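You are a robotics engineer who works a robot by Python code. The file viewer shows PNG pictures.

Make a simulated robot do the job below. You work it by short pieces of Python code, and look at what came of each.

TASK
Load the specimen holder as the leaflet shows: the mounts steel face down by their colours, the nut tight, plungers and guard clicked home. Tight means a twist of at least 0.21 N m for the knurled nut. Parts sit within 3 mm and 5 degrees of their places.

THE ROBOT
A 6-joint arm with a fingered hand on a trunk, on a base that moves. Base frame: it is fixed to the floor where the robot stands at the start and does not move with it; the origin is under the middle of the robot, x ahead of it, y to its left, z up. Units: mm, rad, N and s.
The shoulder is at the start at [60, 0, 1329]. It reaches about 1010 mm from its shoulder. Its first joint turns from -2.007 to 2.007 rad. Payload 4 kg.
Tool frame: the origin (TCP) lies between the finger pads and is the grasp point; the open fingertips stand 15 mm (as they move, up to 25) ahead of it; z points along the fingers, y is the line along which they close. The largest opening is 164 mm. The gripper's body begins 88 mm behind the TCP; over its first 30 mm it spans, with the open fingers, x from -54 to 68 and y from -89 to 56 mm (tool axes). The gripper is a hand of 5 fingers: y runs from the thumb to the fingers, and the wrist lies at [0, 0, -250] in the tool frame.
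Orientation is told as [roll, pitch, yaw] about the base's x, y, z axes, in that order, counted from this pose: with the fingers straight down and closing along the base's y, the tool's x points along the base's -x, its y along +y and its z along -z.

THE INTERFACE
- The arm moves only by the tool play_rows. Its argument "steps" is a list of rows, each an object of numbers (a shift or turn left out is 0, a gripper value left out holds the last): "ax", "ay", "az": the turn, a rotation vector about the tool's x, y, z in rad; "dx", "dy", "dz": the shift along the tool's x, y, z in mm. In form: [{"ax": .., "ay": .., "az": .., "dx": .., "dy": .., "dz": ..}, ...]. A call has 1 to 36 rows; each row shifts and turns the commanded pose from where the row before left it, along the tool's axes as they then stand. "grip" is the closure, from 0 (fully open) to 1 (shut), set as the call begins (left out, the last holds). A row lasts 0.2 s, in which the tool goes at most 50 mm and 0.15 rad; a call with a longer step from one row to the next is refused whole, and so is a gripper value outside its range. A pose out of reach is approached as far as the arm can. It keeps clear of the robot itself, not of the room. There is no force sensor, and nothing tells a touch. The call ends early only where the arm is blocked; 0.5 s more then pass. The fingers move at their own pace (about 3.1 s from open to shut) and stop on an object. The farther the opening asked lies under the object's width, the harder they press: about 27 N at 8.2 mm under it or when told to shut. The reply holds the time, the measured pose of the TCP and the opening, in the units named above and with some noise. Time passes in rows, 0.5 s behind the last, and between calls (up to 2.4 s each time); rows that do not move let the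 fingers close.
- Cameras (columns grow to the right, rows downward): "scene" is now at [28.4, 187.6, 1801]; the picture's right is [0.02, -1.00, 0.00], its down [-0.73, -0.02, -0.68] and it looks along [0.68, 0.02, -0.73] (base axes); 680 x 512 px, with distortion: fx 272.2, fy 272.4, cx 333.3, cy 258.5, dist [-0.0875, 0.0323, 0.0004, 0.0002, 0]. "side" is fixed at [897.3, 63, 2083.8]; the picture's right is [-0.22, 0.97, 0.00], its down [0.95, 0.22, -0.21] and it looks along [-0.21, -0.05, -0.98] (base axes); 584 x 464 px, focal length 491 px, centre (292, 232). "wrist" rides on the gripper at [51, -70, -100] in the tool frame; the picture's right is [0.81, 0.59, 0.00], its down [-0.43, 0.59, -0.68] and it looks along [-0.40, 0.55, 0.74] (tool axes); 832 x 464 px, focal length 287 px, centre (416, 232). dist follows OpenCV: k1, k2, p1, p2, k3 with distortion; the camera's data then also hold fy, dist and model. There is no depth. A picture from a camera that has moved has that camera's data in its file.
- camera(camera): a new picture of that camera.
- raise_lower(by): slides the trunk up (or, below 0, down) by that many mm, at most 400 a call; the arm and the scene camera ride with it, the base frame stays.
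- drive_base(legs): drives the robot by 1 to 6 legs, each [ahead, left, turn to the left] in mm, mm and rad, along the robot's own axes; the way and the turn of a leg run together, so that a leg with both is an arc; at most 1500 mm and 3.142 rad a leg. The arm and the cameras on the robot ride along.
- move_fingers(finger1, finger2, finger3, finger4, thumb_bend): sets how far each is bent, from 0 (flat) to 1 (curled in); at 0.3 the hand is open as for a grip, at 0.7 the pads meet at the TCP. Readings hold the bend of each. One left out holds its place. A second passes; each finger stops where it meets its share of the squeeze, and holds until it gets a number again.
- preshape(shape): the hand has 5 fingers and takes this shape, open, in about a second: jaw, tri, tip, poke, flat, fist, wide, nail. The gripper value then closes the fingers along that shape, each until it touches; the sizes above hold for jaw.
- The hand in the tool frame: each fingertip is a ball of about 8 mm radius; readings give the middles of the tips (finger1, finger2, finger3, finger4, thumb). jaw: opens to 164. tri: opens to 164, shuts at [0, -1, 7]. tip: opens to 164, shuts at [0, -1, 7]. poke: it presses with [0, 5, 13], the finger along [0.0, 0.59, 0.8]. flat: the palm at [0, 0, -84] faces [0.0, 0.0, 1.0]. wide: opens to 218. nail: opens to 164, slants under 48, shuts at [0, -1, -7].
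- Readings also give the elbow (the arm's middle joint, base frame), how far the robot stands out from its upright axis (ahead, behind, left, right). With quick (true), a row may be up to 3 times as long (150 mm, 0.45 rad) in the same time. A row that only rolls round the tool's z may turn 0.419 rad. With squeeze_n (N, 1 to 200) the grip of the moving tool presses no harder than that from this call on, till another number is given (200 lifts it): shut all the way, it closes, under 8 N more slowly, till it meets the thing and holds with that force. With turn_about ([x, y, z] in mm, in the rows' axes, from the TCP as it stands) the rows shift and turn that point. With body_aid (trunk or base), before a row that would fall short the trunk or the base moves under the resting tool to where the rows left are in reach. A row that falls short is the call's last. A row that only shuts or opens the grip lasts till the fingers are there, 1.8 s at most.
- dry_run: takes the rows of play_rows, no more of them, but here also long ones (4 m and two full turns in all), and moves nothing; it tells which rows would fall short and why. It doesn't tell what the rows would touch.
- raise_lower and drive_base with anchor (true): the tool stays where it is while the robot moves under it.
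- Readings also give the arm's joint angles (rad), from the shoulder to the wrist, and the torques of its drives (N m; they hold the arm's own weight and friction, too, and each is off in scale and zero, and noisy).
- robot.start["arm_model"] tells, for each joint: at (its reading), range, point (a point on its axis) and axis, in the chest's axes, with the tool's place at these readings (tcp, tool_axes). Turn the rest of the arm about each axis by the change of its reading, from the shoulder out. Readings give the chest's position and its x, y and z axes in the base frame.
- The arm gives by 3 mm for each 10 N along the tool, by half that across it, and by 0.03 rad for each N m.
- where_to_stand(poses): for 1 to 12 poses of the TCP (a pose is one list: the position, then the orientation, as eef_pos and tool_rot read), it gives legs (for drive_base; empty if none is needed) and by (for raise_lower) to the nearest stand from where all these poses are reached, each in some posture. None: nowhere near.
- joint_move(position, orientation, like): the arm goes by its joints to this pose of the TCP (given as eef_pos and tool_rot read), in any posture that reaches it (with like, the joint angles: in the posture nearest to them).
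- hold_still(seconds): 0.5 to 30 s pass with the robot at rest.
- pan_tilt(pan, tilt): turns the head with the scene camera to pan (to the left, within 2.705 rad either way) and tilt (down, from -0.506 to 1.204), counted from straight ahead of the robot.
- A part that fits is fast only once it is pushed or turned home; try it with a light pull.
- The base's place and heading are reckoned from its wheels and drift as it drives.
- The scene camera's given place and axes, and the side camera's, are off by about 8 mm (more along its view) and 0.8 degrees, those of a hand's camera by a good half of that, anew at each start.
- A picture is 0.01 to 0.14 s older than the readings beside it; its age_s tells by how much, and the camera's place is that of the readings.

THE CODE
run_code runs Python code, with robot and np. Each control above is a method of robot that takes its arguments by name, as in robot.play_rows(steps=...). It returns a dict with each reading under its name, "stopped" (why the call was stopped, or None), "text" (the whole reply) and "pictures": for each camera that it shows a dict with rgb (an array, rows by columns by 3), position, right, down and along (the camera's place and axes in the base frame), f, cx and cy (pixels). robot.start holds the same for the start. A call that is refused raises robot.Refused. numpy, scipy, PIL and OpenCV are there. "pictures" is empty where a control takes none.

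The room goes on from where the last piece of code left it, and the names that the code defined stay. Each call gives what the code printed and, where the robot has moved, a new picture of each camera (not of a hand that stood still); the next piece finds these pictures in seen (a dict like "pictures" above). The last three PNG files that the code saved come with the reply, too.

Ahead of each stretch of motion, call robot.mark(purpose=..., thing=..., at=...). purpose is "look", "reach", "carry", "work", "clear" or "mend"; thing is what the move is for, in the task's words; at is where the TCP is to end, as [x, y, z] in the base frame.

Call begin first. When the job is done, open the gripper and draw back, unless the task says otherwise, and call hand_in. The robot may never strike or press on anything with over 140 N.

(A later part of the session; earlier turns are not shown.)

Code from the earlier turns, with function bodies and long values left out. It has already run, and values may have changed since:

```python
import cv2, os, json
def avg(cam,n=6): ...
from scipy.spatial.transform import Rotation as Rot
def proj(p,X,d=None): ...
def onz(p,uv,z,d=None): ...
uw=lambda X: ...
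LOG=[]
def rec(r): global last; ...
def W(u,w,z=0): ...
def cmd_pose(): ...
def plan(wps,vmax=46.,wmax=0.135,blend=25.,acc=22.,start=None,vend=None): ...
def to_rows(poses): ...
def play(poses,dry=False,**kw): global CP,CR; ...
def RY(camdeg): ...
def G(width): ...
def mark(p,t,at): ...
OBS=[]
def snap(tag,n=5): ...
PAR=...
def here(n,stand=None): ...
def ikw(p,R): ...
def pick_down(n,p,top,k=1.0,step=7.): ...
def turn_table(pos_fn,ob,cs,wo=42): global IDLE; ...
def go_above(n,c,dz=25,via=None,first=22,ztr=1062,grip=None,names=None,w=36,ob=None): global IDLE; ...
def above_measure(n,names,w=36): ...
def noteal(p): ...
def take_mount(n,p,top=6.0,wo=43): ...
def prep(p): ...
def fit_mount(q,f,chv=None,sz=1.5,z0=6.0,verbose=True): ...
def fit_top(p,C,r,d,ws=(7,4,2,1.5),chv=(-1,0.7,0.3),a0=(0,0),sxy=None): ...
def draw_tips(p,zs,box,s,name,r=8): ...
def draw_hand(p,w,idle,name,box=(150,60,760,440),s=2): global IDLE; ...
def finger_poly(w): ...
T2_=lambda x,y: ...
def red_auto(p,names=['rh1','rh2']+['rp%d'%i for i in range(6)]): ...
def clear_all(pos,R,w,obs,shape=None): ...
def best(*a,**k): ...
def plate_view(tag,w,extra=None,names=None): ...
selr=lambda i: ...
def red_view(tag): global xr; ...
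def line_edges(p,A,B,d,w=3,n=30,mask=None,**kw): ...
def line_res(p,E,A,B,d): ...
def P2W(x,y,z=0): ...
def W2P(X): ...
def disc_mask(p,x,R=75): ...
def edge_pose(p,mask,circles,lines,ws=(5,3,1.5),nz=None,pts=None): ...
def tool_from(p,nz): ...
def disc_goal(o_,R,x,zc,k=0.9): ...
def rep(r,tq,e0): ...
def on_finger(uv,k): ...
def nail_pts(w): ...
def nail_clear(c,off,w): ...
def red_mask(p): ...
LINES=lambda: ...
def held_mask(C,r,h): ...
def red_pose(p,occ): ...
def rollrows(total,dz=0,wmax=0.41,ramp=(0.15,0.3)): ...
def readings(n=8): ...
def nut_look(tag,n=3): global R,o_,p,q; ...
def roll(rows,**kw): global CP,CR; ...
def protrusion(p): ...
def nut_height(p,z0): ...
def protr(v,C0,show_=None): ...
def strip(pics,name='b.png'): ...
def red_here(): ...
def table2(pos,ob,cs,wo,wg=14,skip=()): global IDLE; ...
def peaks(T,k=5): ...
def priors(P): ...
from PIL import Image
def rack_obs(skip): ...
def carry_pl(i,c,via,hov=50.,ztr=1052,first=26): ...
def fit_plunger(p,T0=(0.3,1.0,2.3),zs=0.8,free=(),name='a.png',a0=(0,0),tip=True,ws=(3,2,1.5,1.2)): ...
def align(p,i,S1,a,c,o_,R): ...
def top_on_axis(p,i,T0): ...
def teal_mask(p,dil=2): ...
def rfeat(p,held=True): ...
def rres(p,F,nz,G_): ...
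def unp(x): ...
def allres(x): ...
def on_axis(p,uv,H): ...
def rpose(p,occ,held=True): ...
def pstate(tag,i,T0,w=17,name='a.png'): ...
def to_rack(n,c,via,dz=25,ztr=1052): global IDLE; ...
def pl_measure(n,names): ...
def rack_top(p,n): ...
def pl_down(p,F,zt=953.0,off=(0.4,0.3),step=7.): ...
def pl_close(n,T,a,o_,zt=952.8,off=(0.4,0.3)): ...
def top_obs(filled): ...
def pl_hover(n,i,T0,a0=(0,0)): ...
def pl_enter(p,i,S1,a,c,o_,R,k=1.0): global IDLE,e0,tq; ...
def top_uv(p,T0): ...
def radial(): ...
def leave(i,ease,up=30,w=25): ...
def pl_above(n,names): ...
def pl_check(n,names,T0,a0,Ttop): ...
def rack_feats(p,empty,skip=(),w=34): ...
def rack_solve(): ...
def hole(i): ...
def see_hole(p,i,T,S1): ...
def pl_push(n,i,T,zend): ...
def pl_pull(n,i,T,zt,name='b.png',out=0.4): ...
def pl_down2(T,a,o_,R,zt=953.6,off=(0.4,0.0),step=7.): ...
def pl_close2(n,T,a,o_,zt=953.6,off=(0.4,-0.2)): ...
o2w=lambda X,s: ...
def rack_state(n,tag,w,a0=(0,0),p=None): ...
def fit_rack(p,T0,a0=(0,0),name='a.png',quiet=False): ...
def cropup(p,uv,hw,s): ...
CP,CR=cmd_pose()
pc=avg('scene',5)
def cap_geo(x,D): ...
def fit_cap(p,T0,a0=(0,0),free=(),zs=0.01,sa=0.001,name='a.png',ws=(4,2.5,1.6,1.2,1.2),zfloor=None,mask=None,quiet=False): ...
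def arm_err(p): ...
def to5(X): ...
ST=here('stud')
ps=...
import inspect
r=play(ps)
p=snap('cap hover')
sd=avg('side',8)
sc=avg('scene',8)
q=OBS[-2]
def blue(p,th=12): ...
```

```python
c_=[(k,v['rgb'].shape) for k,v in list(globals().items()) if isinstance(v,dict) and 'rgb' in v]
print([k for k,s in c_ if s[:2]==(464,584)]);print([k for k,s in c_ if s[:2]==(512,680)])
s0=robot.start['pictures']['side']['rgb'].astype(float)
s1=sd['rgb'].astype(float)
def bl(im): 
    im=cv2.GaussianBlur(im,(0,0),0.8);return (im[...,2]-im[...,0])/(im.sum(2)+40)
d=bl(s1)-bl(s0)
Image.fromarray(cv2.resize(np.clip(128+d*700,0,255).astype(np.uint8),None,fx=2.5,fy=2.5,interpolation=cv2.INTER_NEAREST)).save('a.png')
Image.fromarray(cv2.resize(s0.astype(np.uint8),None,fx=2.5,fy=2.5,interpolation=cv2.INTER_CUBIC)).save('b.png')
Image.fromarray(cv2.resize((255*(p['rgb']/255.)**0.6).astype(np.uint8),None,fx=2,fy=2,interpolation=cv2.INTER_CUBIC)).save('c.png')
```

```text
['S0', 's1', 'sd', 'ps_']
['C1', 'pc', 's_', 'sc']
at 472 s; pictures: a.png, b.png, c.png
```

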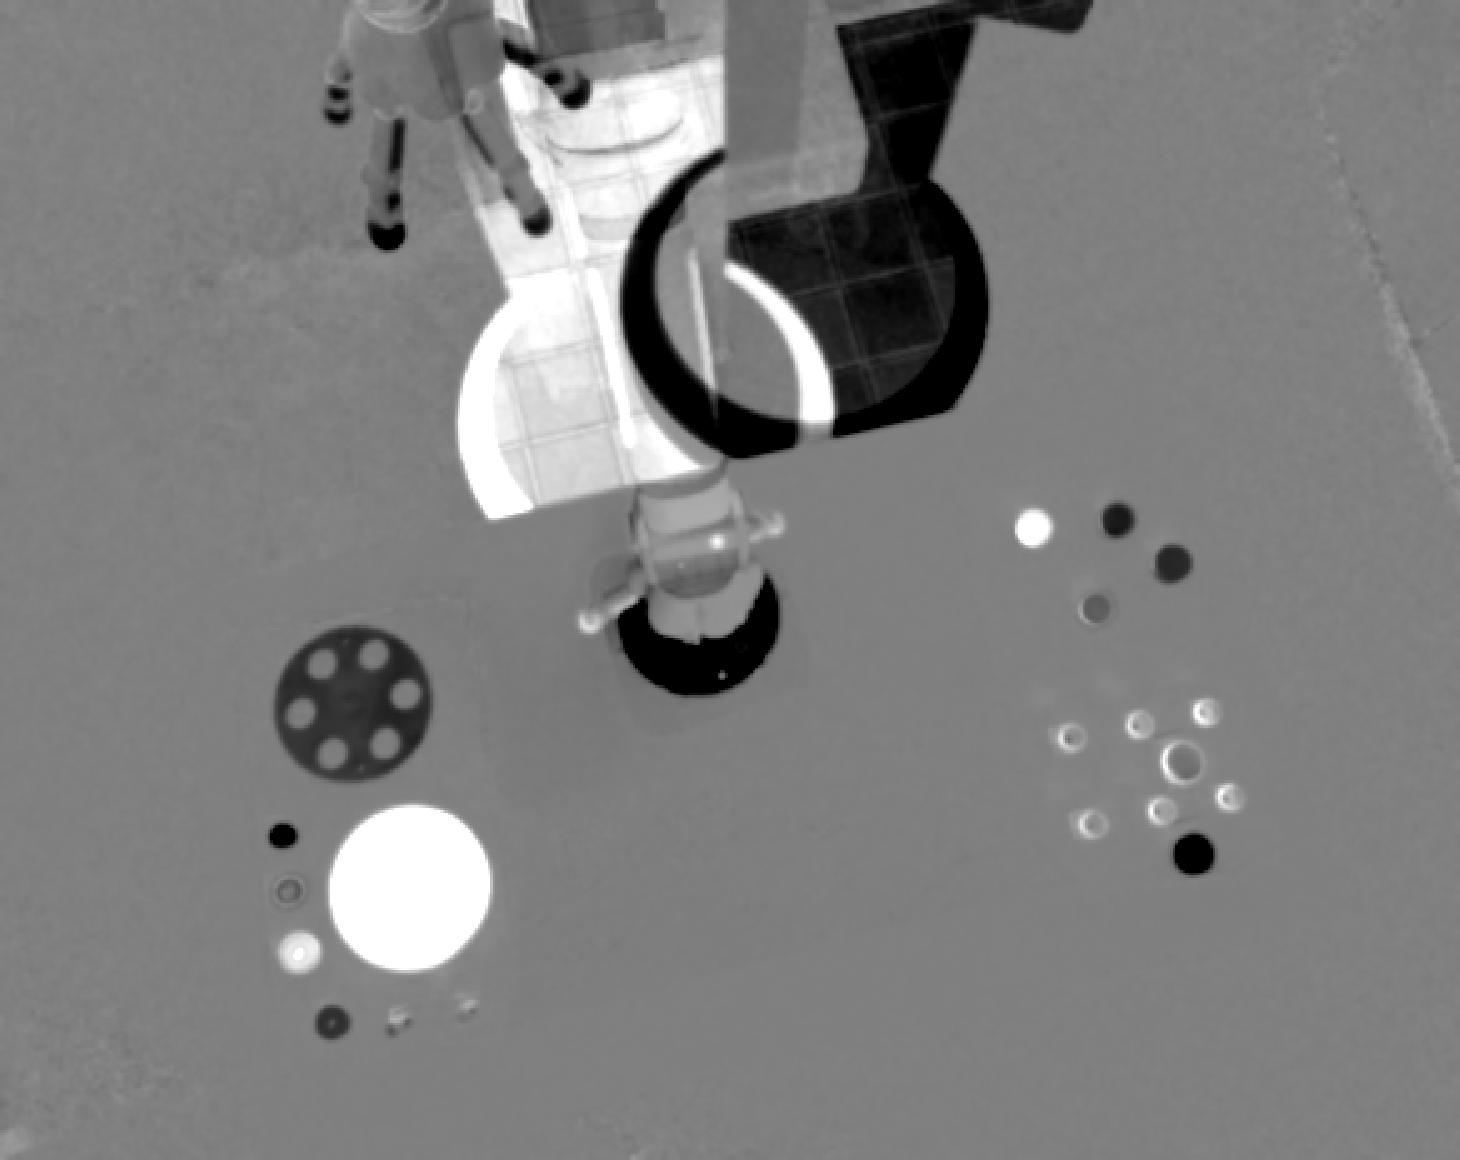

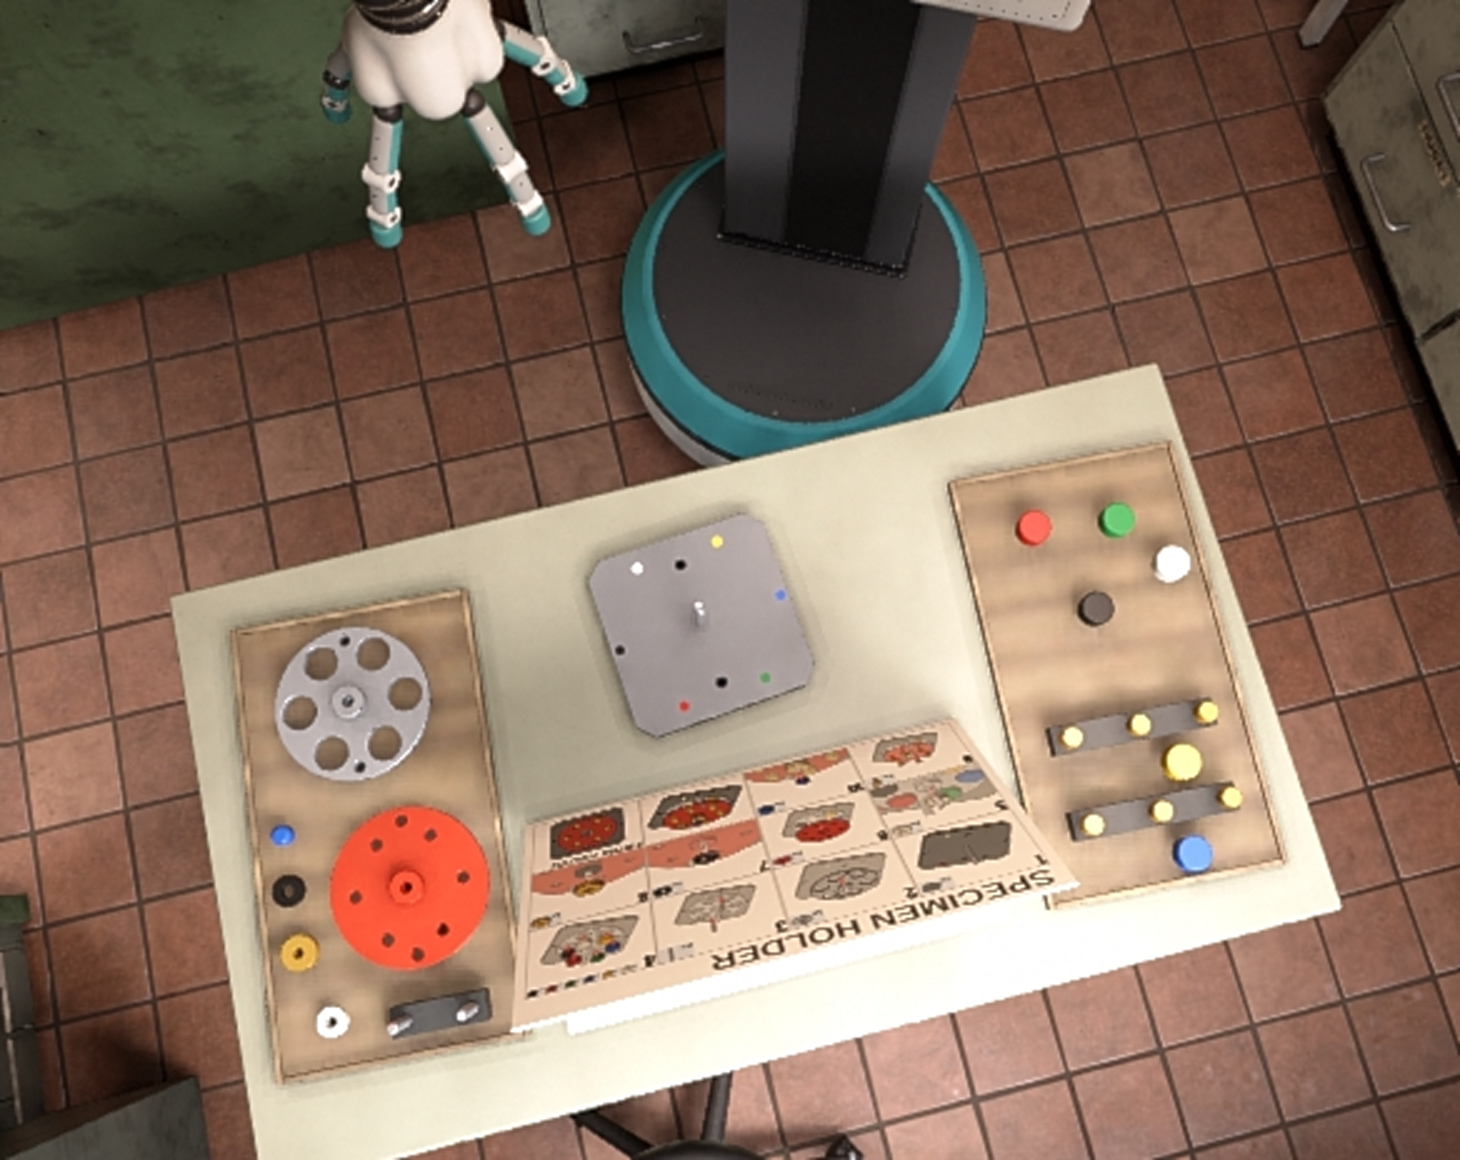

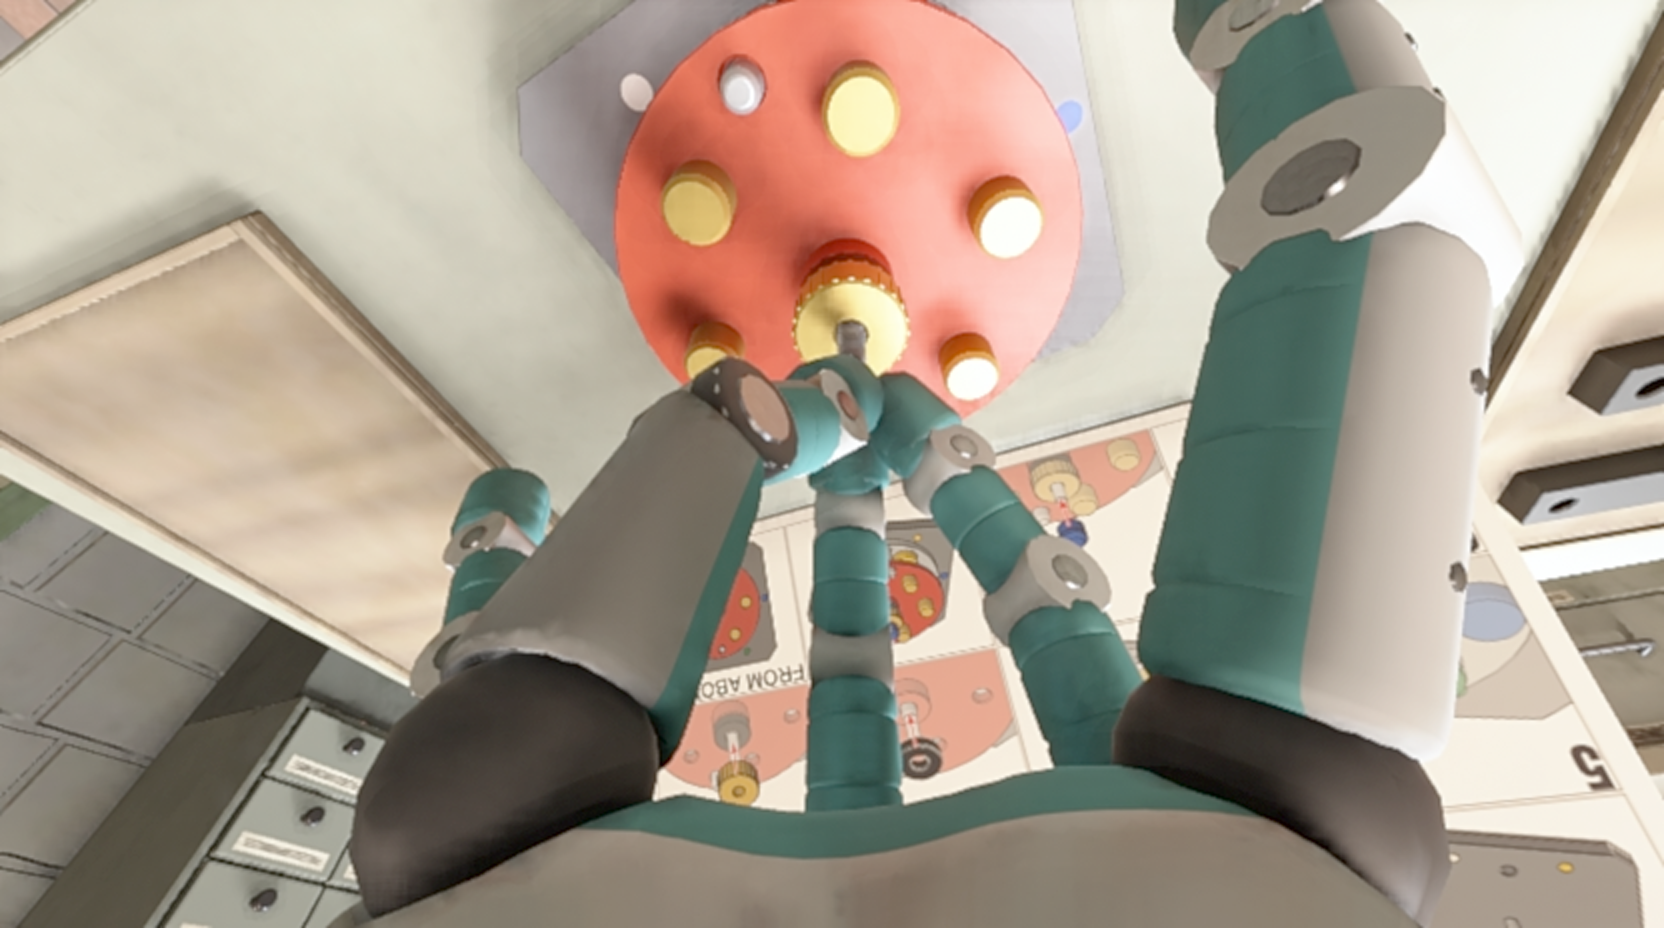

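```python
sd=avg('side',12);s1=sd['rgb'].astype(float)
def z(im,b,s,g=0.5): return cv2.resize((255*(im[b[1]:b[3],b[0]:b[2]]/255.)**g).astype(np.uint8),None,fx=s,fy=s,interpolation=cv2.INTER_CUBIC)
b=(0,400,70,464)
Image.fromarray(np.hstack([z(s0,b,10),z(s1,b,10)])).save('a.png')
print(s0[450:462,0:12].mean((0,1)),s1[450:462,0:12].mean((0,1)))
d=np.abs(cv2.GaussianBlur(s1-s0,(0,0),0.8)).max(2)
Image.fromarray(cv2.resize(np.clip(d*10,0,255).astype(np.uint8),None,fx=2.5,fy=2.5,interpolation=cv2.INTER_NEAREST)).save('b.png')
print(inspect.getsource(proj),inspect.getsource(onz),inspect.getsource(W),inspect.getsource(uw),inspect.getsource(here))
```

```text
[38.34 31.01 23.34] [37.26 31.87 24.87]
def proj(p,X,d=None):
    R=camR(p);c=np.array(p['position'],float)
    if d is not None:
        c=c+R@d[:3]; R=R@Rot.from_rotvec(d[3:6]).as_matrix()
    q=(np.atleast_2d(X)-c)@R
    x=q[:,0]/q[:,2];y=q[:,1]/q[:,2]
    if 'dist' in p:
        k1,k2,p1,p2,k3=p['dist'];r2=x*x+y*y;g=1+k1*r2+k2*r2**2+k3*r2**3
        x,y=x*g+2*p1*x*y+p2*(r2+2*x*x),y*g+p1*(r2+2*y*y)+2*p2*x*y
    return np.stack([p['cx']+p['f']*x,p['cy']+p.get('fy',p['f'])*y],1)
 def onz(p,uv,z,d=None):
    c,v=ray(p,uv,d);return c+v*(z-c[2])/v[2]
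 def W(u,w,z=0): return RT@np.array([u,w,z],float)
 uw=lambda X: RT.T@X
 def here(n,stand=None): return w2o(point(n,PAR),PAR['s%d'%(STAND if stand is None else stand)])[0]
at 472 s; pictures: a.png, b.png
```

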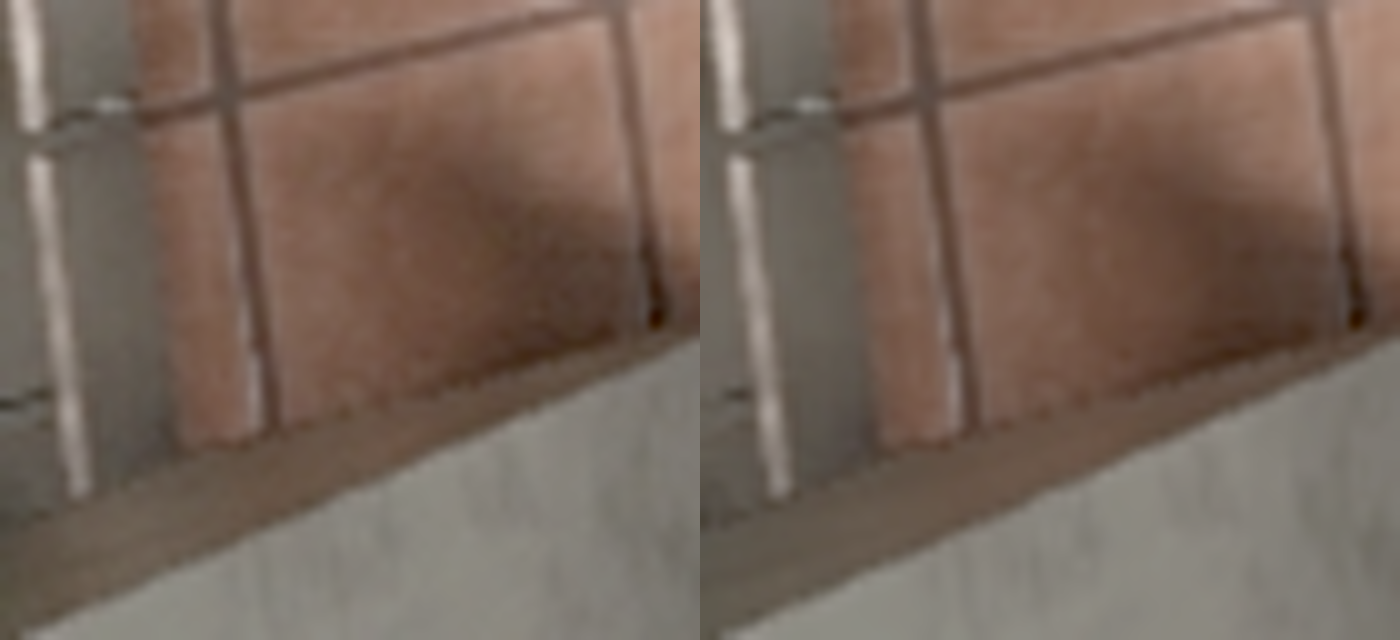

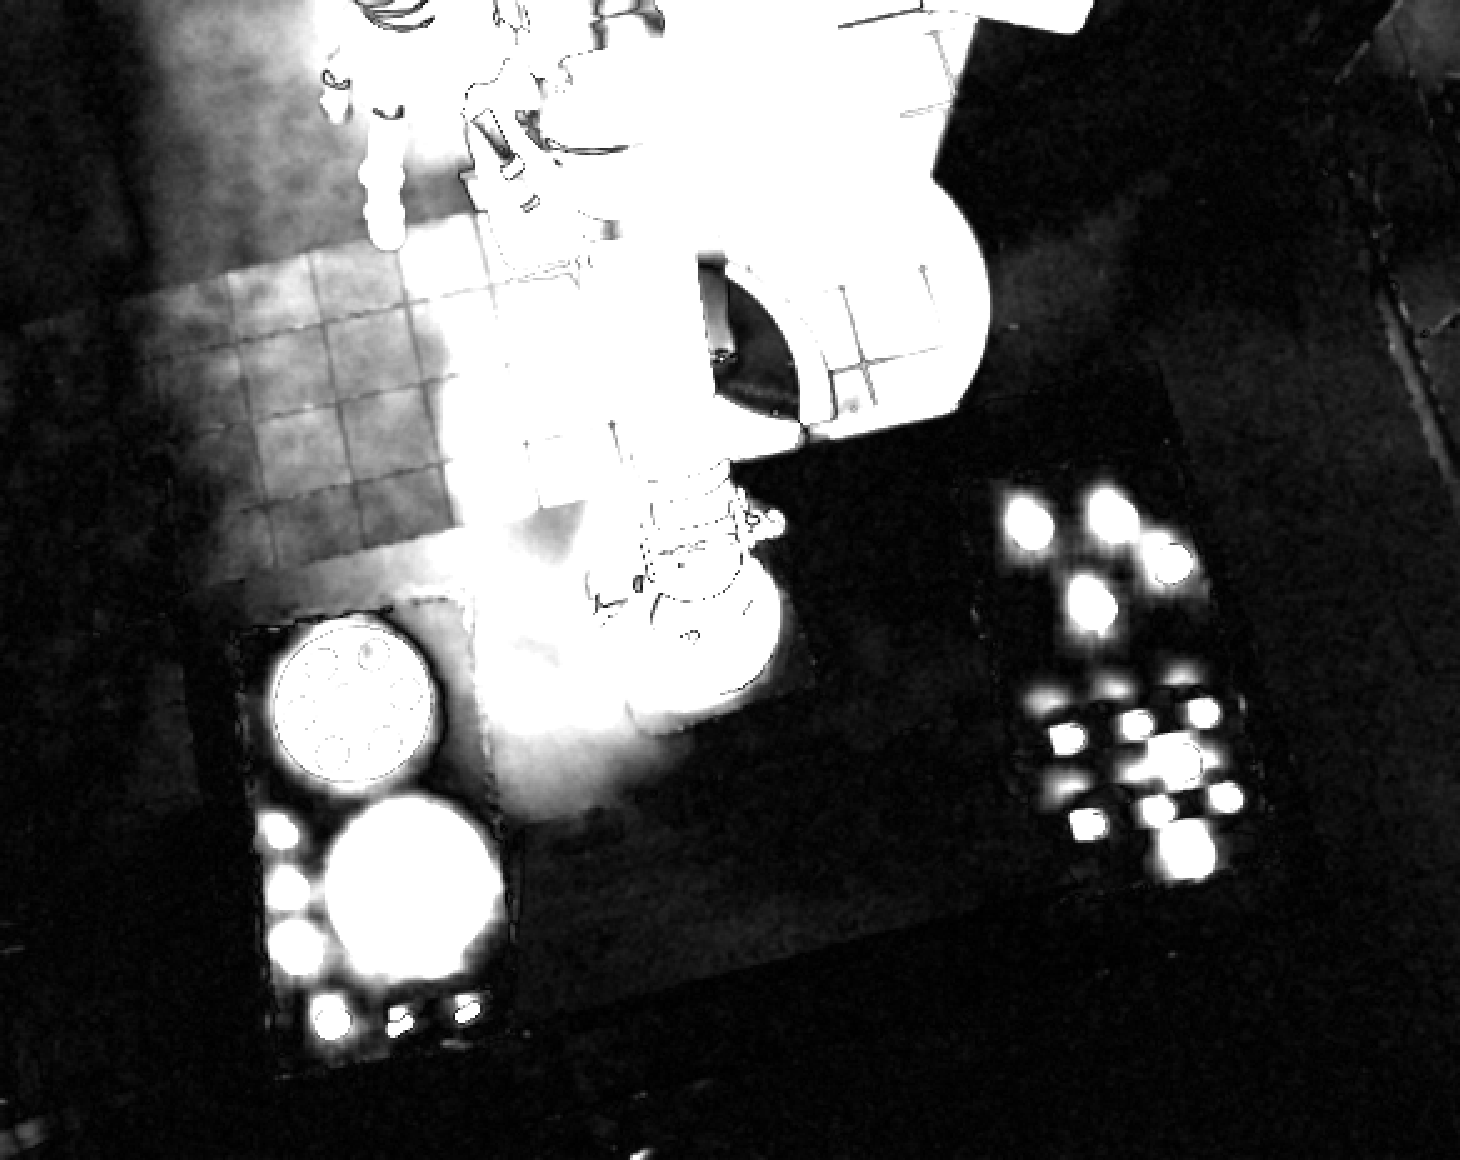

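```python
for k in ['C1','pc','s_','sc']: print(k,globals()[k]['position'],globals()[k]['along'])
sc=avg('scene',16)
def bmap(p,s=0.7):
    im=cv2.GaussianBlur(p['rgb'].astype(float),(0,0),s);v=(im[...,2]-0.5*(im[...,0]+im[...,1]))/(im.sum(2)/3+15)
    return v-cv2.medianBlur(v.astype(np.float32),5)*0-cv2.GaussianBlur(v,(0,0),5)
v=bmap(sc)
Image.fromarray(cv2.resize(np.clip(100+v*600,0,255).astype(np.uint8),None,fx=2.3,fy=2.3,interpolation=cv2.INTER_NEAREST)).save('a.png')
Image.fromarray(z(sc['rgb'].astype(float),(220,330,520,512),5,0.55)).save('b.png')
```

```text
C1 [ 321.2 -263.2 1730.6] [ 0.61  0.32 -0.73]
pc [ 201.1  -28.3 1730.7] [ 0.6   0.32 -0.73]
s_ [ 326.3 -268.1 1730.6] [ 0.61  0.31 -0.73]
sc [ 200.3  -26.2 1730.5] [ 0.6   0.32 -0.73]
at 472 s; pictures: a.png, b.png
```

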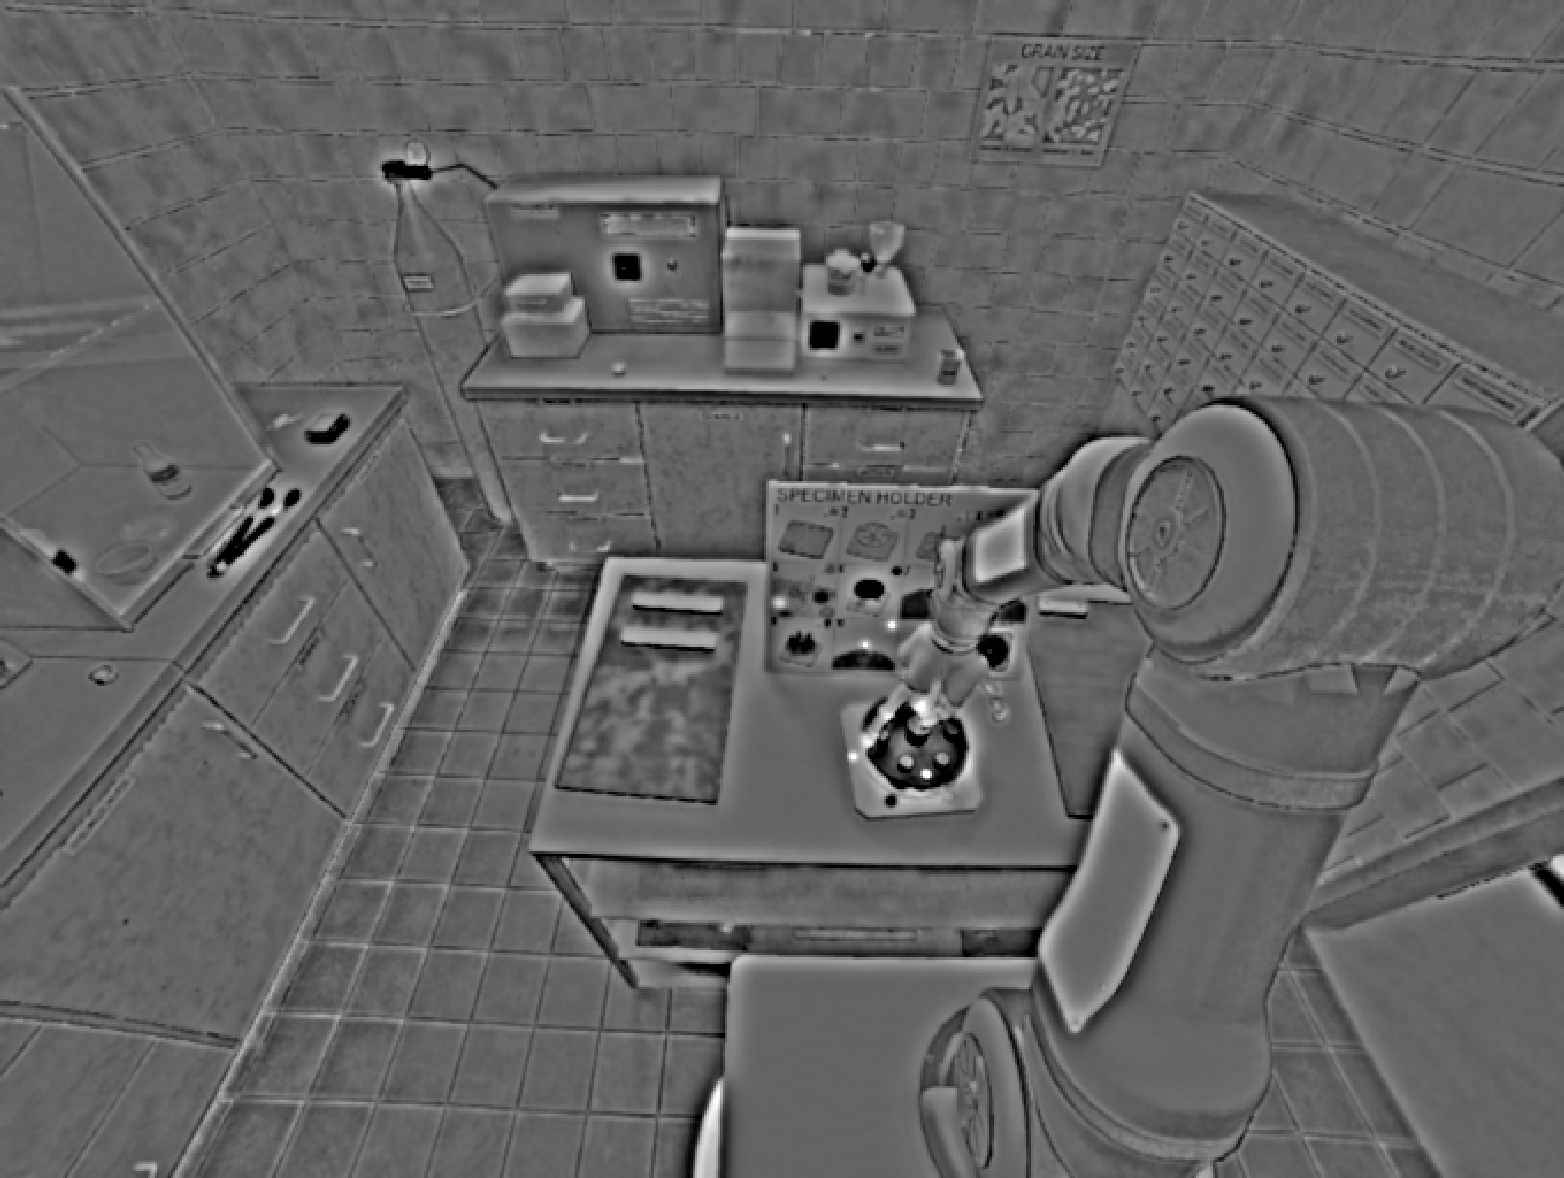

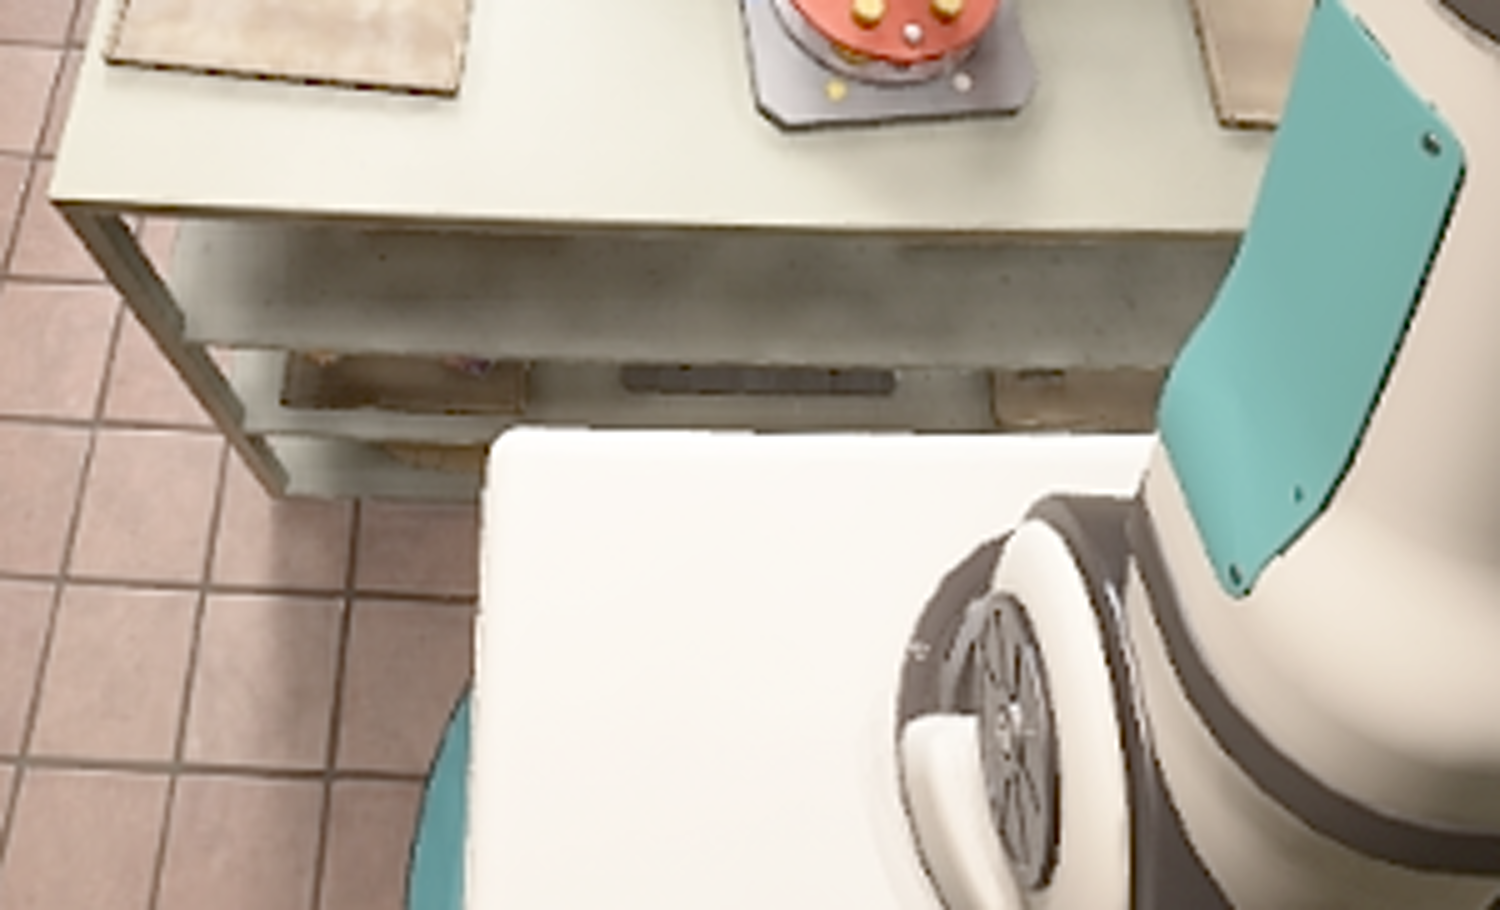

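```python
Image.fromarray(z(sc['rgb'].astype(float),(360,270,450,360),14,0.7)).save('a.png')
g0=cv2.cvtColor(pc['rgb'],cv2.COLOR_RGB2GRAY).astype(np.float32);g1=cv2.cvtColor(sc['rgb'],cv2.COLOR_RGB2GRAY).astype(np.float32)
m=np.zeros(g0.shape,np.uint8);m[:200]=1;m[:, :300]=1
wm=np.eye(3,dtype=np.float32)
cc,wm=cv2.findTransformECC(g1,g0,wm,cv2.MOTION_HOMOGRAPHY,(3,100,1e-6),m,3)
w0=cv2.warpPerspective(pc['rgb'],wm,(680,512),flags=cv2.INTER_LINEAR|cv2.WARP_INVERSE_MAP)
d=bl(sc['rgb'].astype(float))-bl(w0.astype(float))
Image.fromarray(cv2.resize(np.clip(128+d*900,0,255).astype(np.uint8),None,fx=2.3,fy=2.3,interpolation=cv2.INTER_NEAREST)).save('b.png')
Image.fromarray(cv2.resize(pc['rgb'],None,fx=2,fy=2,interpolation=cv2.INTER_CUBIC)).save('c.png')
```

```text
at 472 s; pictures: a.png, b.png, c.png
```

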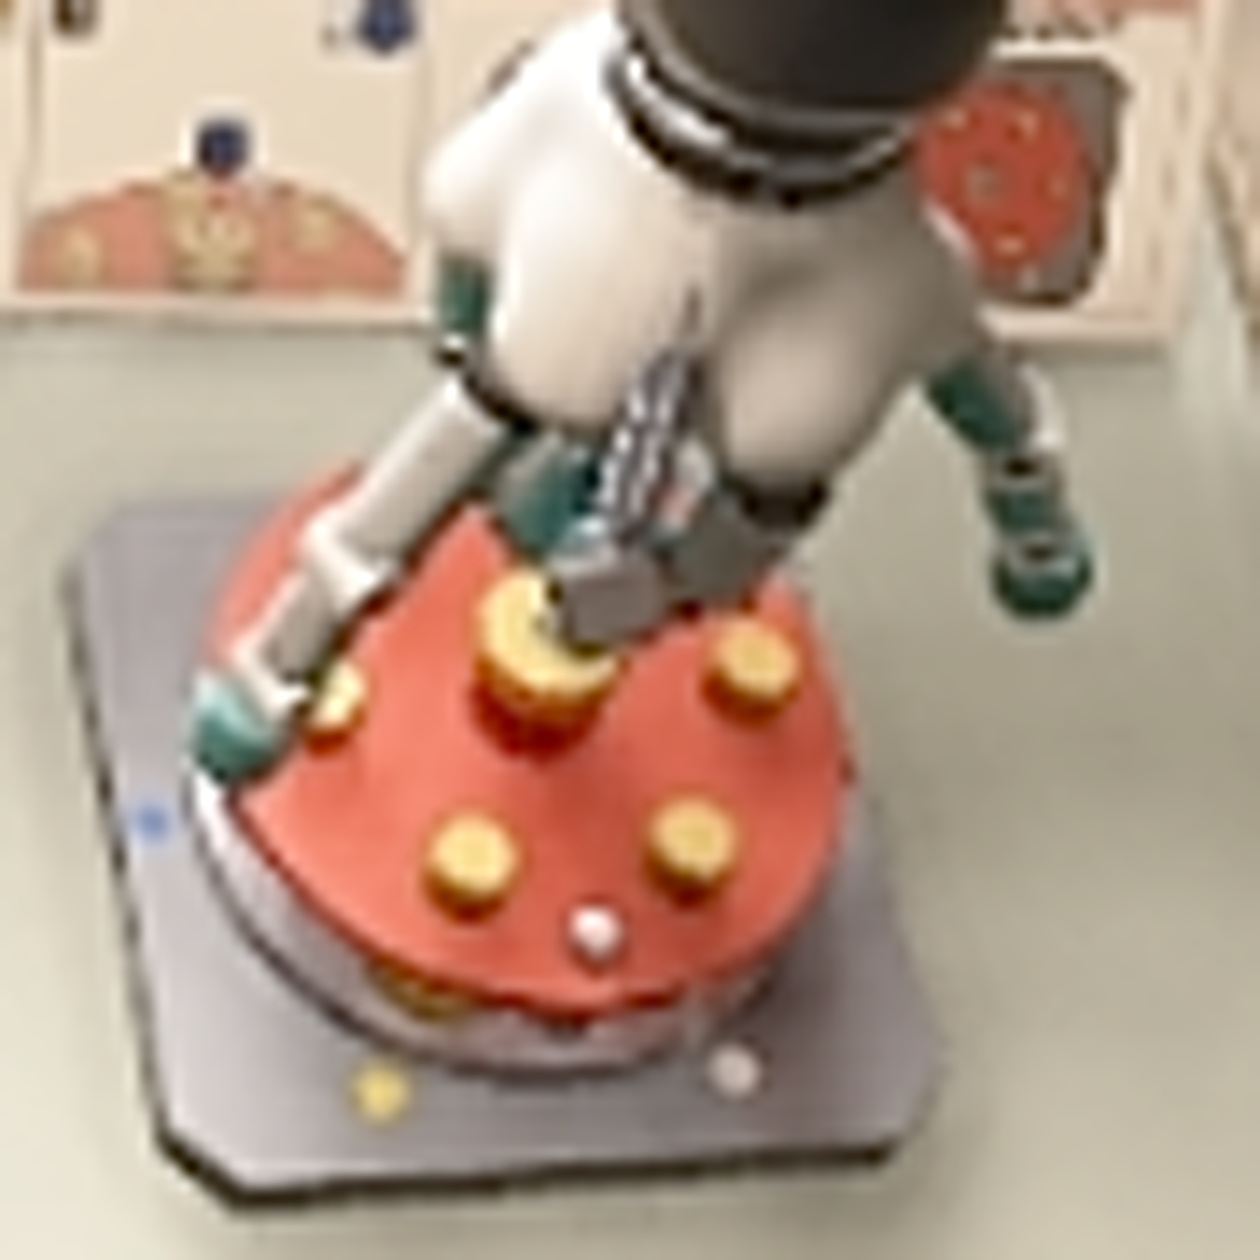

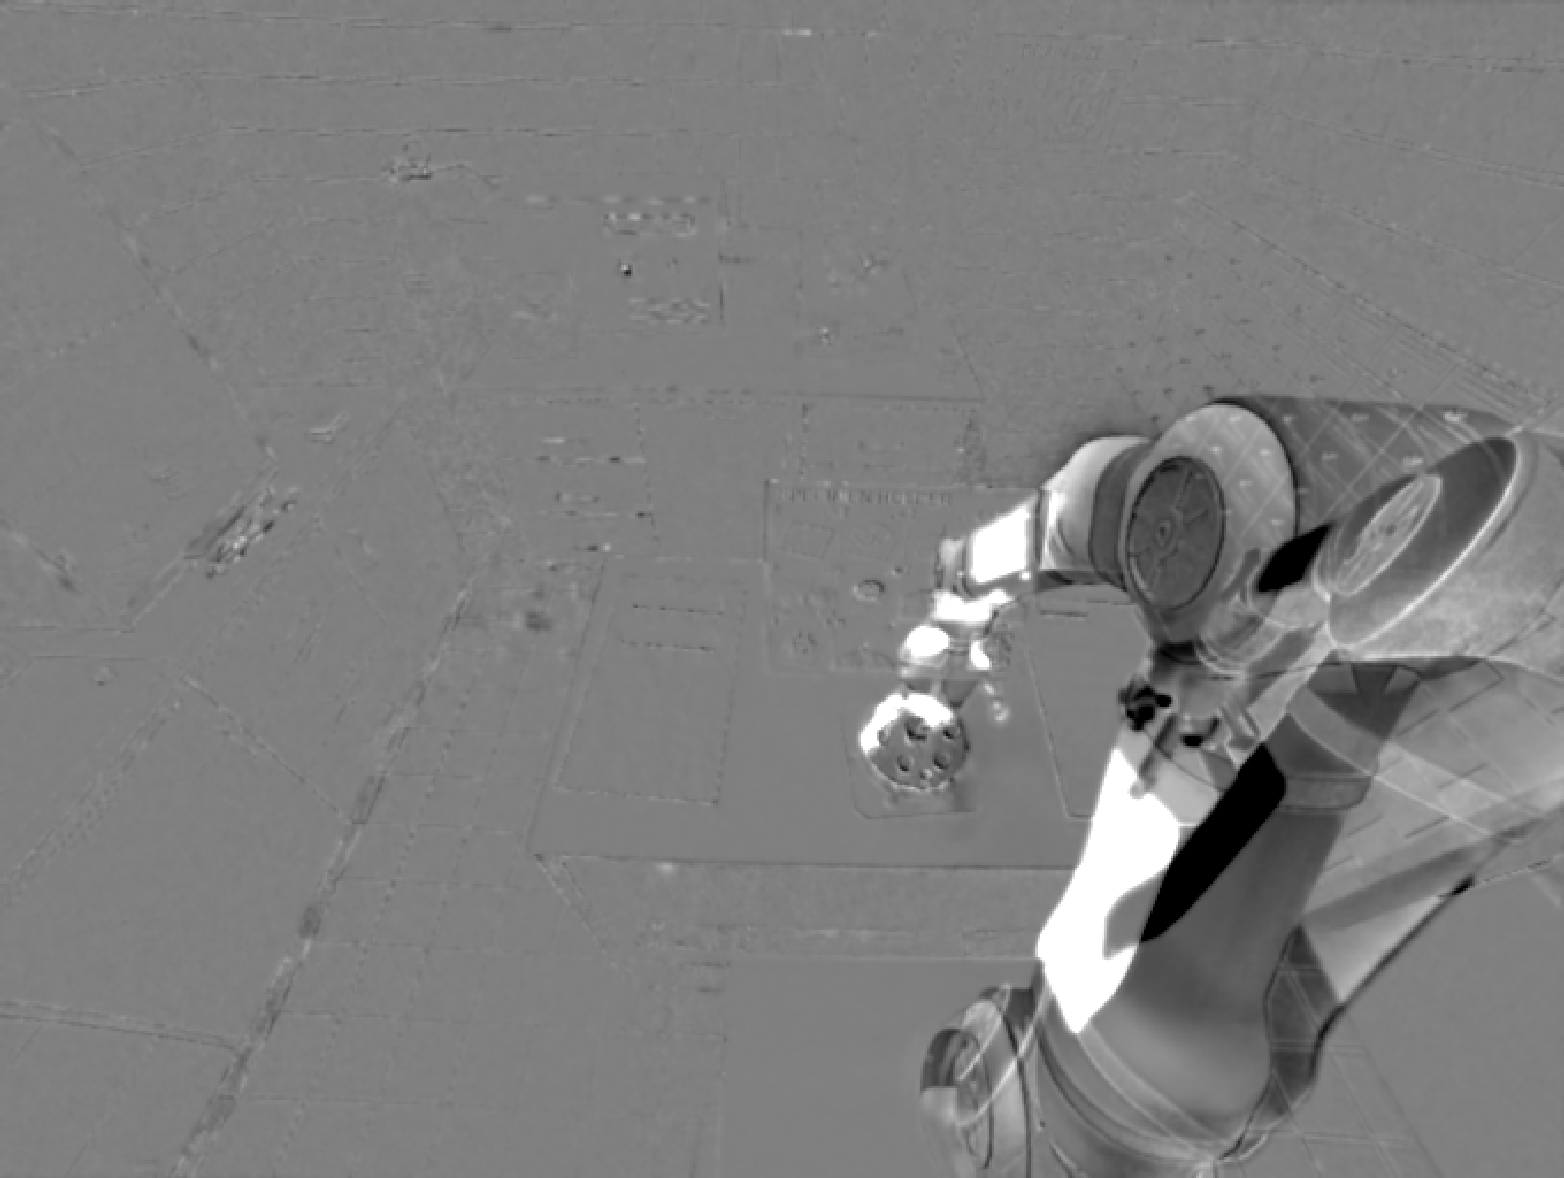

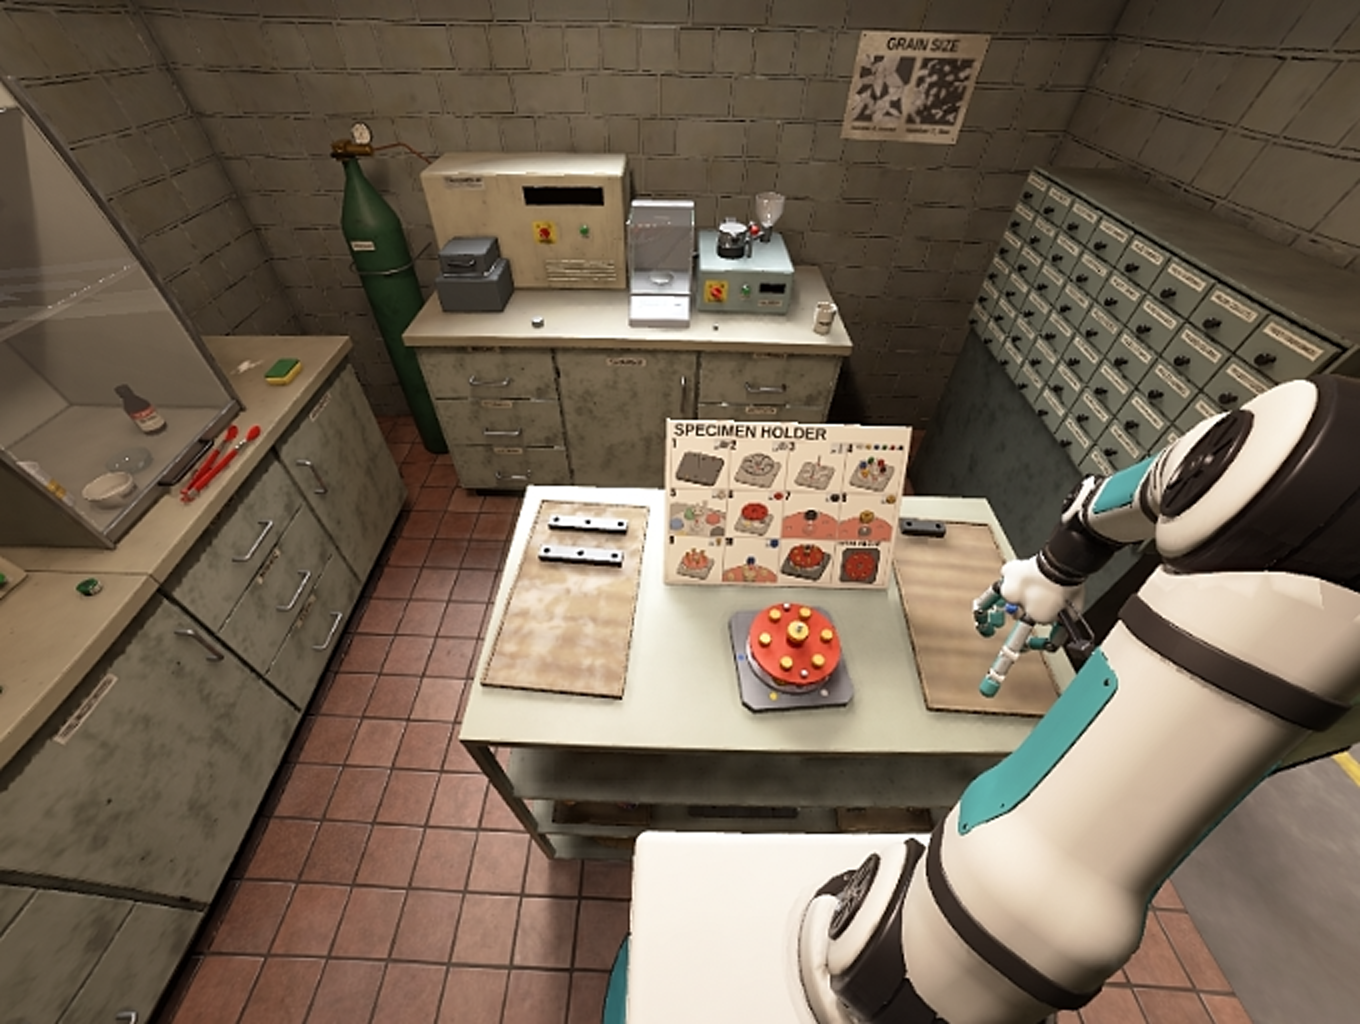

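```python
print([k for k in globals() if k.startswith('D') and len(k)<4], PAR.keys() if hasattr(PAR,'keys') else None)
try: dS=PAR['side']
except Exception as e: dS=None
print(dS)
f=lambda uv,zz: uw(onz(sd,np.array(uv)/2.6,zz,dS)).round()
print('table',[f(a,915) for a in [(178,621),(1202,379),(1394,944),(268,1200)]])
print('tray R',[f(a,920) for a in [(241,655),(485,613),(552,1080),(287,1127)]])
print('leaflet foot',[f(a,918) for a in [(548,857),(990,746)]])
print('green wall foot',[f(a,0) for a in [(0,342),(490,222)]])
print('cabinet R foot',[f(a,0) for a in [(28,935),(45,1170),(205,1122)]])
print('left cab foot',[f(a,0) for a in [(1378,110),(1518,490)]])
print('hidden floor',[f(a,0) for a in [(178,621),(1202,379),(1394,944),(268,1200)]])
print('stool',f((740,1200),100))
print('cap was',uw(np.array([982.1,-337.9,915])),'stud',uw(ST),'robot',uw(np.array([258.6,-210.7,0])))
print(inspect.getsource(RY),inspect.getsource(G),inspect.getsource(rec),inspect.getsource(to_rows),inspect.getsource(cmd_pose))
```

```text
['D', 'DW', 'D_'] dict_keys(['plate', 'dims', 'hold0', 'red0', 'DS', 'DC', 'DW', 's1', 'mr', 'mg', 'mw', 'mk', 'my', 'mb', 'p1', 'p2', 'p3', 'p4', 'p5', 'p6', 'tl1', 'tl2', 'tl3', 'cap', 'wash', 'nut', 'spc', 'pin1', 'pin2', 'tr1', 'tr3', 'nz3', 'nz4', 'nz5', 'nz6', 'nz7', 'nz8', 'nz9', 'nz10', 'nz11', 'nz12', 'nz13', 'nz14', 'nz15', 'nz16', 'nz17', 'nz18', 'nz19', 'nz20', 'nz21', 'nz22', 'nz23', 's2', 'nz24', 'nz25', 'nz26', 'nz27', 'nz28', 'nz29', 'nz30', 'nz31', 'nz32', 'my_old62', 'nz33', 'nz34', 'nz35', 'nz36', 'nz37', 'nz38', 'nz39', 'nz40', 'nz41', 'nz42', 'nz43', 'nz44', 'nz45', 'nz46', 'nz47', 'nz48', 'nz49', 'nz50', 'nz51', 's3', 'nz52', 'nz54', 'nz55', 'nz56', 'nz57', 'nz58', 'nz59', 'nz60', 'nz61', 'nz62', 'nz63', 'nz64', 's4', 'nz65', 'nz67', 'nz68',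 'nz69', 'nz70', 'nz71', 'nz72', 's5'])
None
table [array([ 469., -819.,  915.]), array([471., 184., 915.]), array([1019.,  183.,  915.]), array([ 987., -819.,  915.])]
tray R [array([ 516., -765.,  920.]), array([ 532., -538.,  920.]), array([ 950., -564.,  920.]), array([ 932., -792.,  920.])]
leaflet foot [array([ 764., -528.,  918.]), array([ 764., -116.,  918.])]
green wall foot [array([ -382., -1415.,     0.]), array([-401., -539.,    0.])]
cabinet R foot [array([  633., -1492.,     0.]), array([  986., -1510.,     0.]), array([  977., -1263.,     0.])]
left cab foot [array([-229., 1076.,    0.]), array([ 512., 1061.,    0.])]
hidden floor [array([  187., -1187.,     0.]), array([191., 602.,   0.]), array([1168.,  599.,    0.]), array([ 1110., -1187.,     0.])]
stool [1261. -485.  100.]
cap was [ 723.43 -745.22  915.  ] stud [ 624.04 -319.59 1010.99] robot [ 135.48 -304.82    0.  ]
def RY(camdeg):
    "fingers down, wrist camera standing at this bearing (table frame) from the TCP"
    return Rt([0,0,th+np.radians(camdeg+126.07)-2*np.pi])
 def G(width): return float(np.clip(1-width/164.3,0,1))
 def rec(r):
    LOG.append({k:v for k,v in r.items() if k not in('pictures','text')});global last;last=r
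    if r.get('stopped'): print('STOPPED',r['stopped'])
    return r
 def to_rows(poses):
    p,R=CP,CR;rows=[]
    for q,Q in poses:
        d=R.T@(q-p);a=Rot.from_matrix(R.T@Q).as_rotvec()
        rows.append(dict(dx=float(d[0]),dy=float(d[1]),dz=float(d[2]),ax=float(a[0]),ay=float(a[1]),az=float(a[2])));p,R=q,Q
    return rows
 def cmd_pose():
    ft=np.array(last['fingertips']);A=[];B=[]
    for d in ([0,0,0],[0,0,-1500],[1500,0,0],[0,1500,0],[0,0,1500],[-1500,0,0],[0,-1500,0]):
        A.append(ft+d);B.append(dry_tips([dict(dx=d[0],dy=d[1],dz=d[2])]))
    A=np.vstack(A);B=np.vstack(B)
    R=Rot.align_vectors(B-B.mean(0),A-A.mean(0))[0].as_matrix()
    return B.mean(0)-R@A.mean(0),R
at 472 s; pictures: none, as the robot has not moved
```

```python
def lookpose(cam,c,tilt):
    "camera at cam (base frame), standing at bearing c from the TCP; fingers tilted toward the camera's side by tilt"
    b=W(np.cos(np.radians(c)),np.sin(np.radians(c)),0);ax=np.cross([0,0,-1.],b)
    R=Rot.from_rotvec(ax*np.radians(tilt)).as_matrix()@RY(c)
    return cam-R@np.array([51,-70,-100.]),R
Lp,LR=lookpose(W(400,-900,1200),135,25)
print(uw(Lp),uw(LR@[0,0,1.]),uw(LR@[-0.40,0.55,0.74]),'wrist',uw(Lp-250*LR[:,2]))
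ps=plan([(CP+[0,0,45],CR,30),(W(520,-560,1095),RY(148),80),(Lp,LR)])
play(ps,dry=True)
```

```text
[ 425.61 -925.63 1072.77] [-0.3   0.3  -0.91] [ 0.22 -0.21 -0.96] wrist [  500.32 -1000.34  1299.34]
17 would fall short: row 15, 16, 17 (row 15: joint 5 at its end (1 is at the shoulder); short by 47.0 mm and 0.07 rad; no clear posture reaches the last pose from here; it does with the base 0.0 mm ahead and -100.0 to the left and the trunk moved by 150.0; it does with the tool turned by [-0.122, -0.227, 0.017] rad about the base axes; with body_aid the robot looks for a place from which the rows are in reach)
at 472 s; pictures: scene, wrist, side
```

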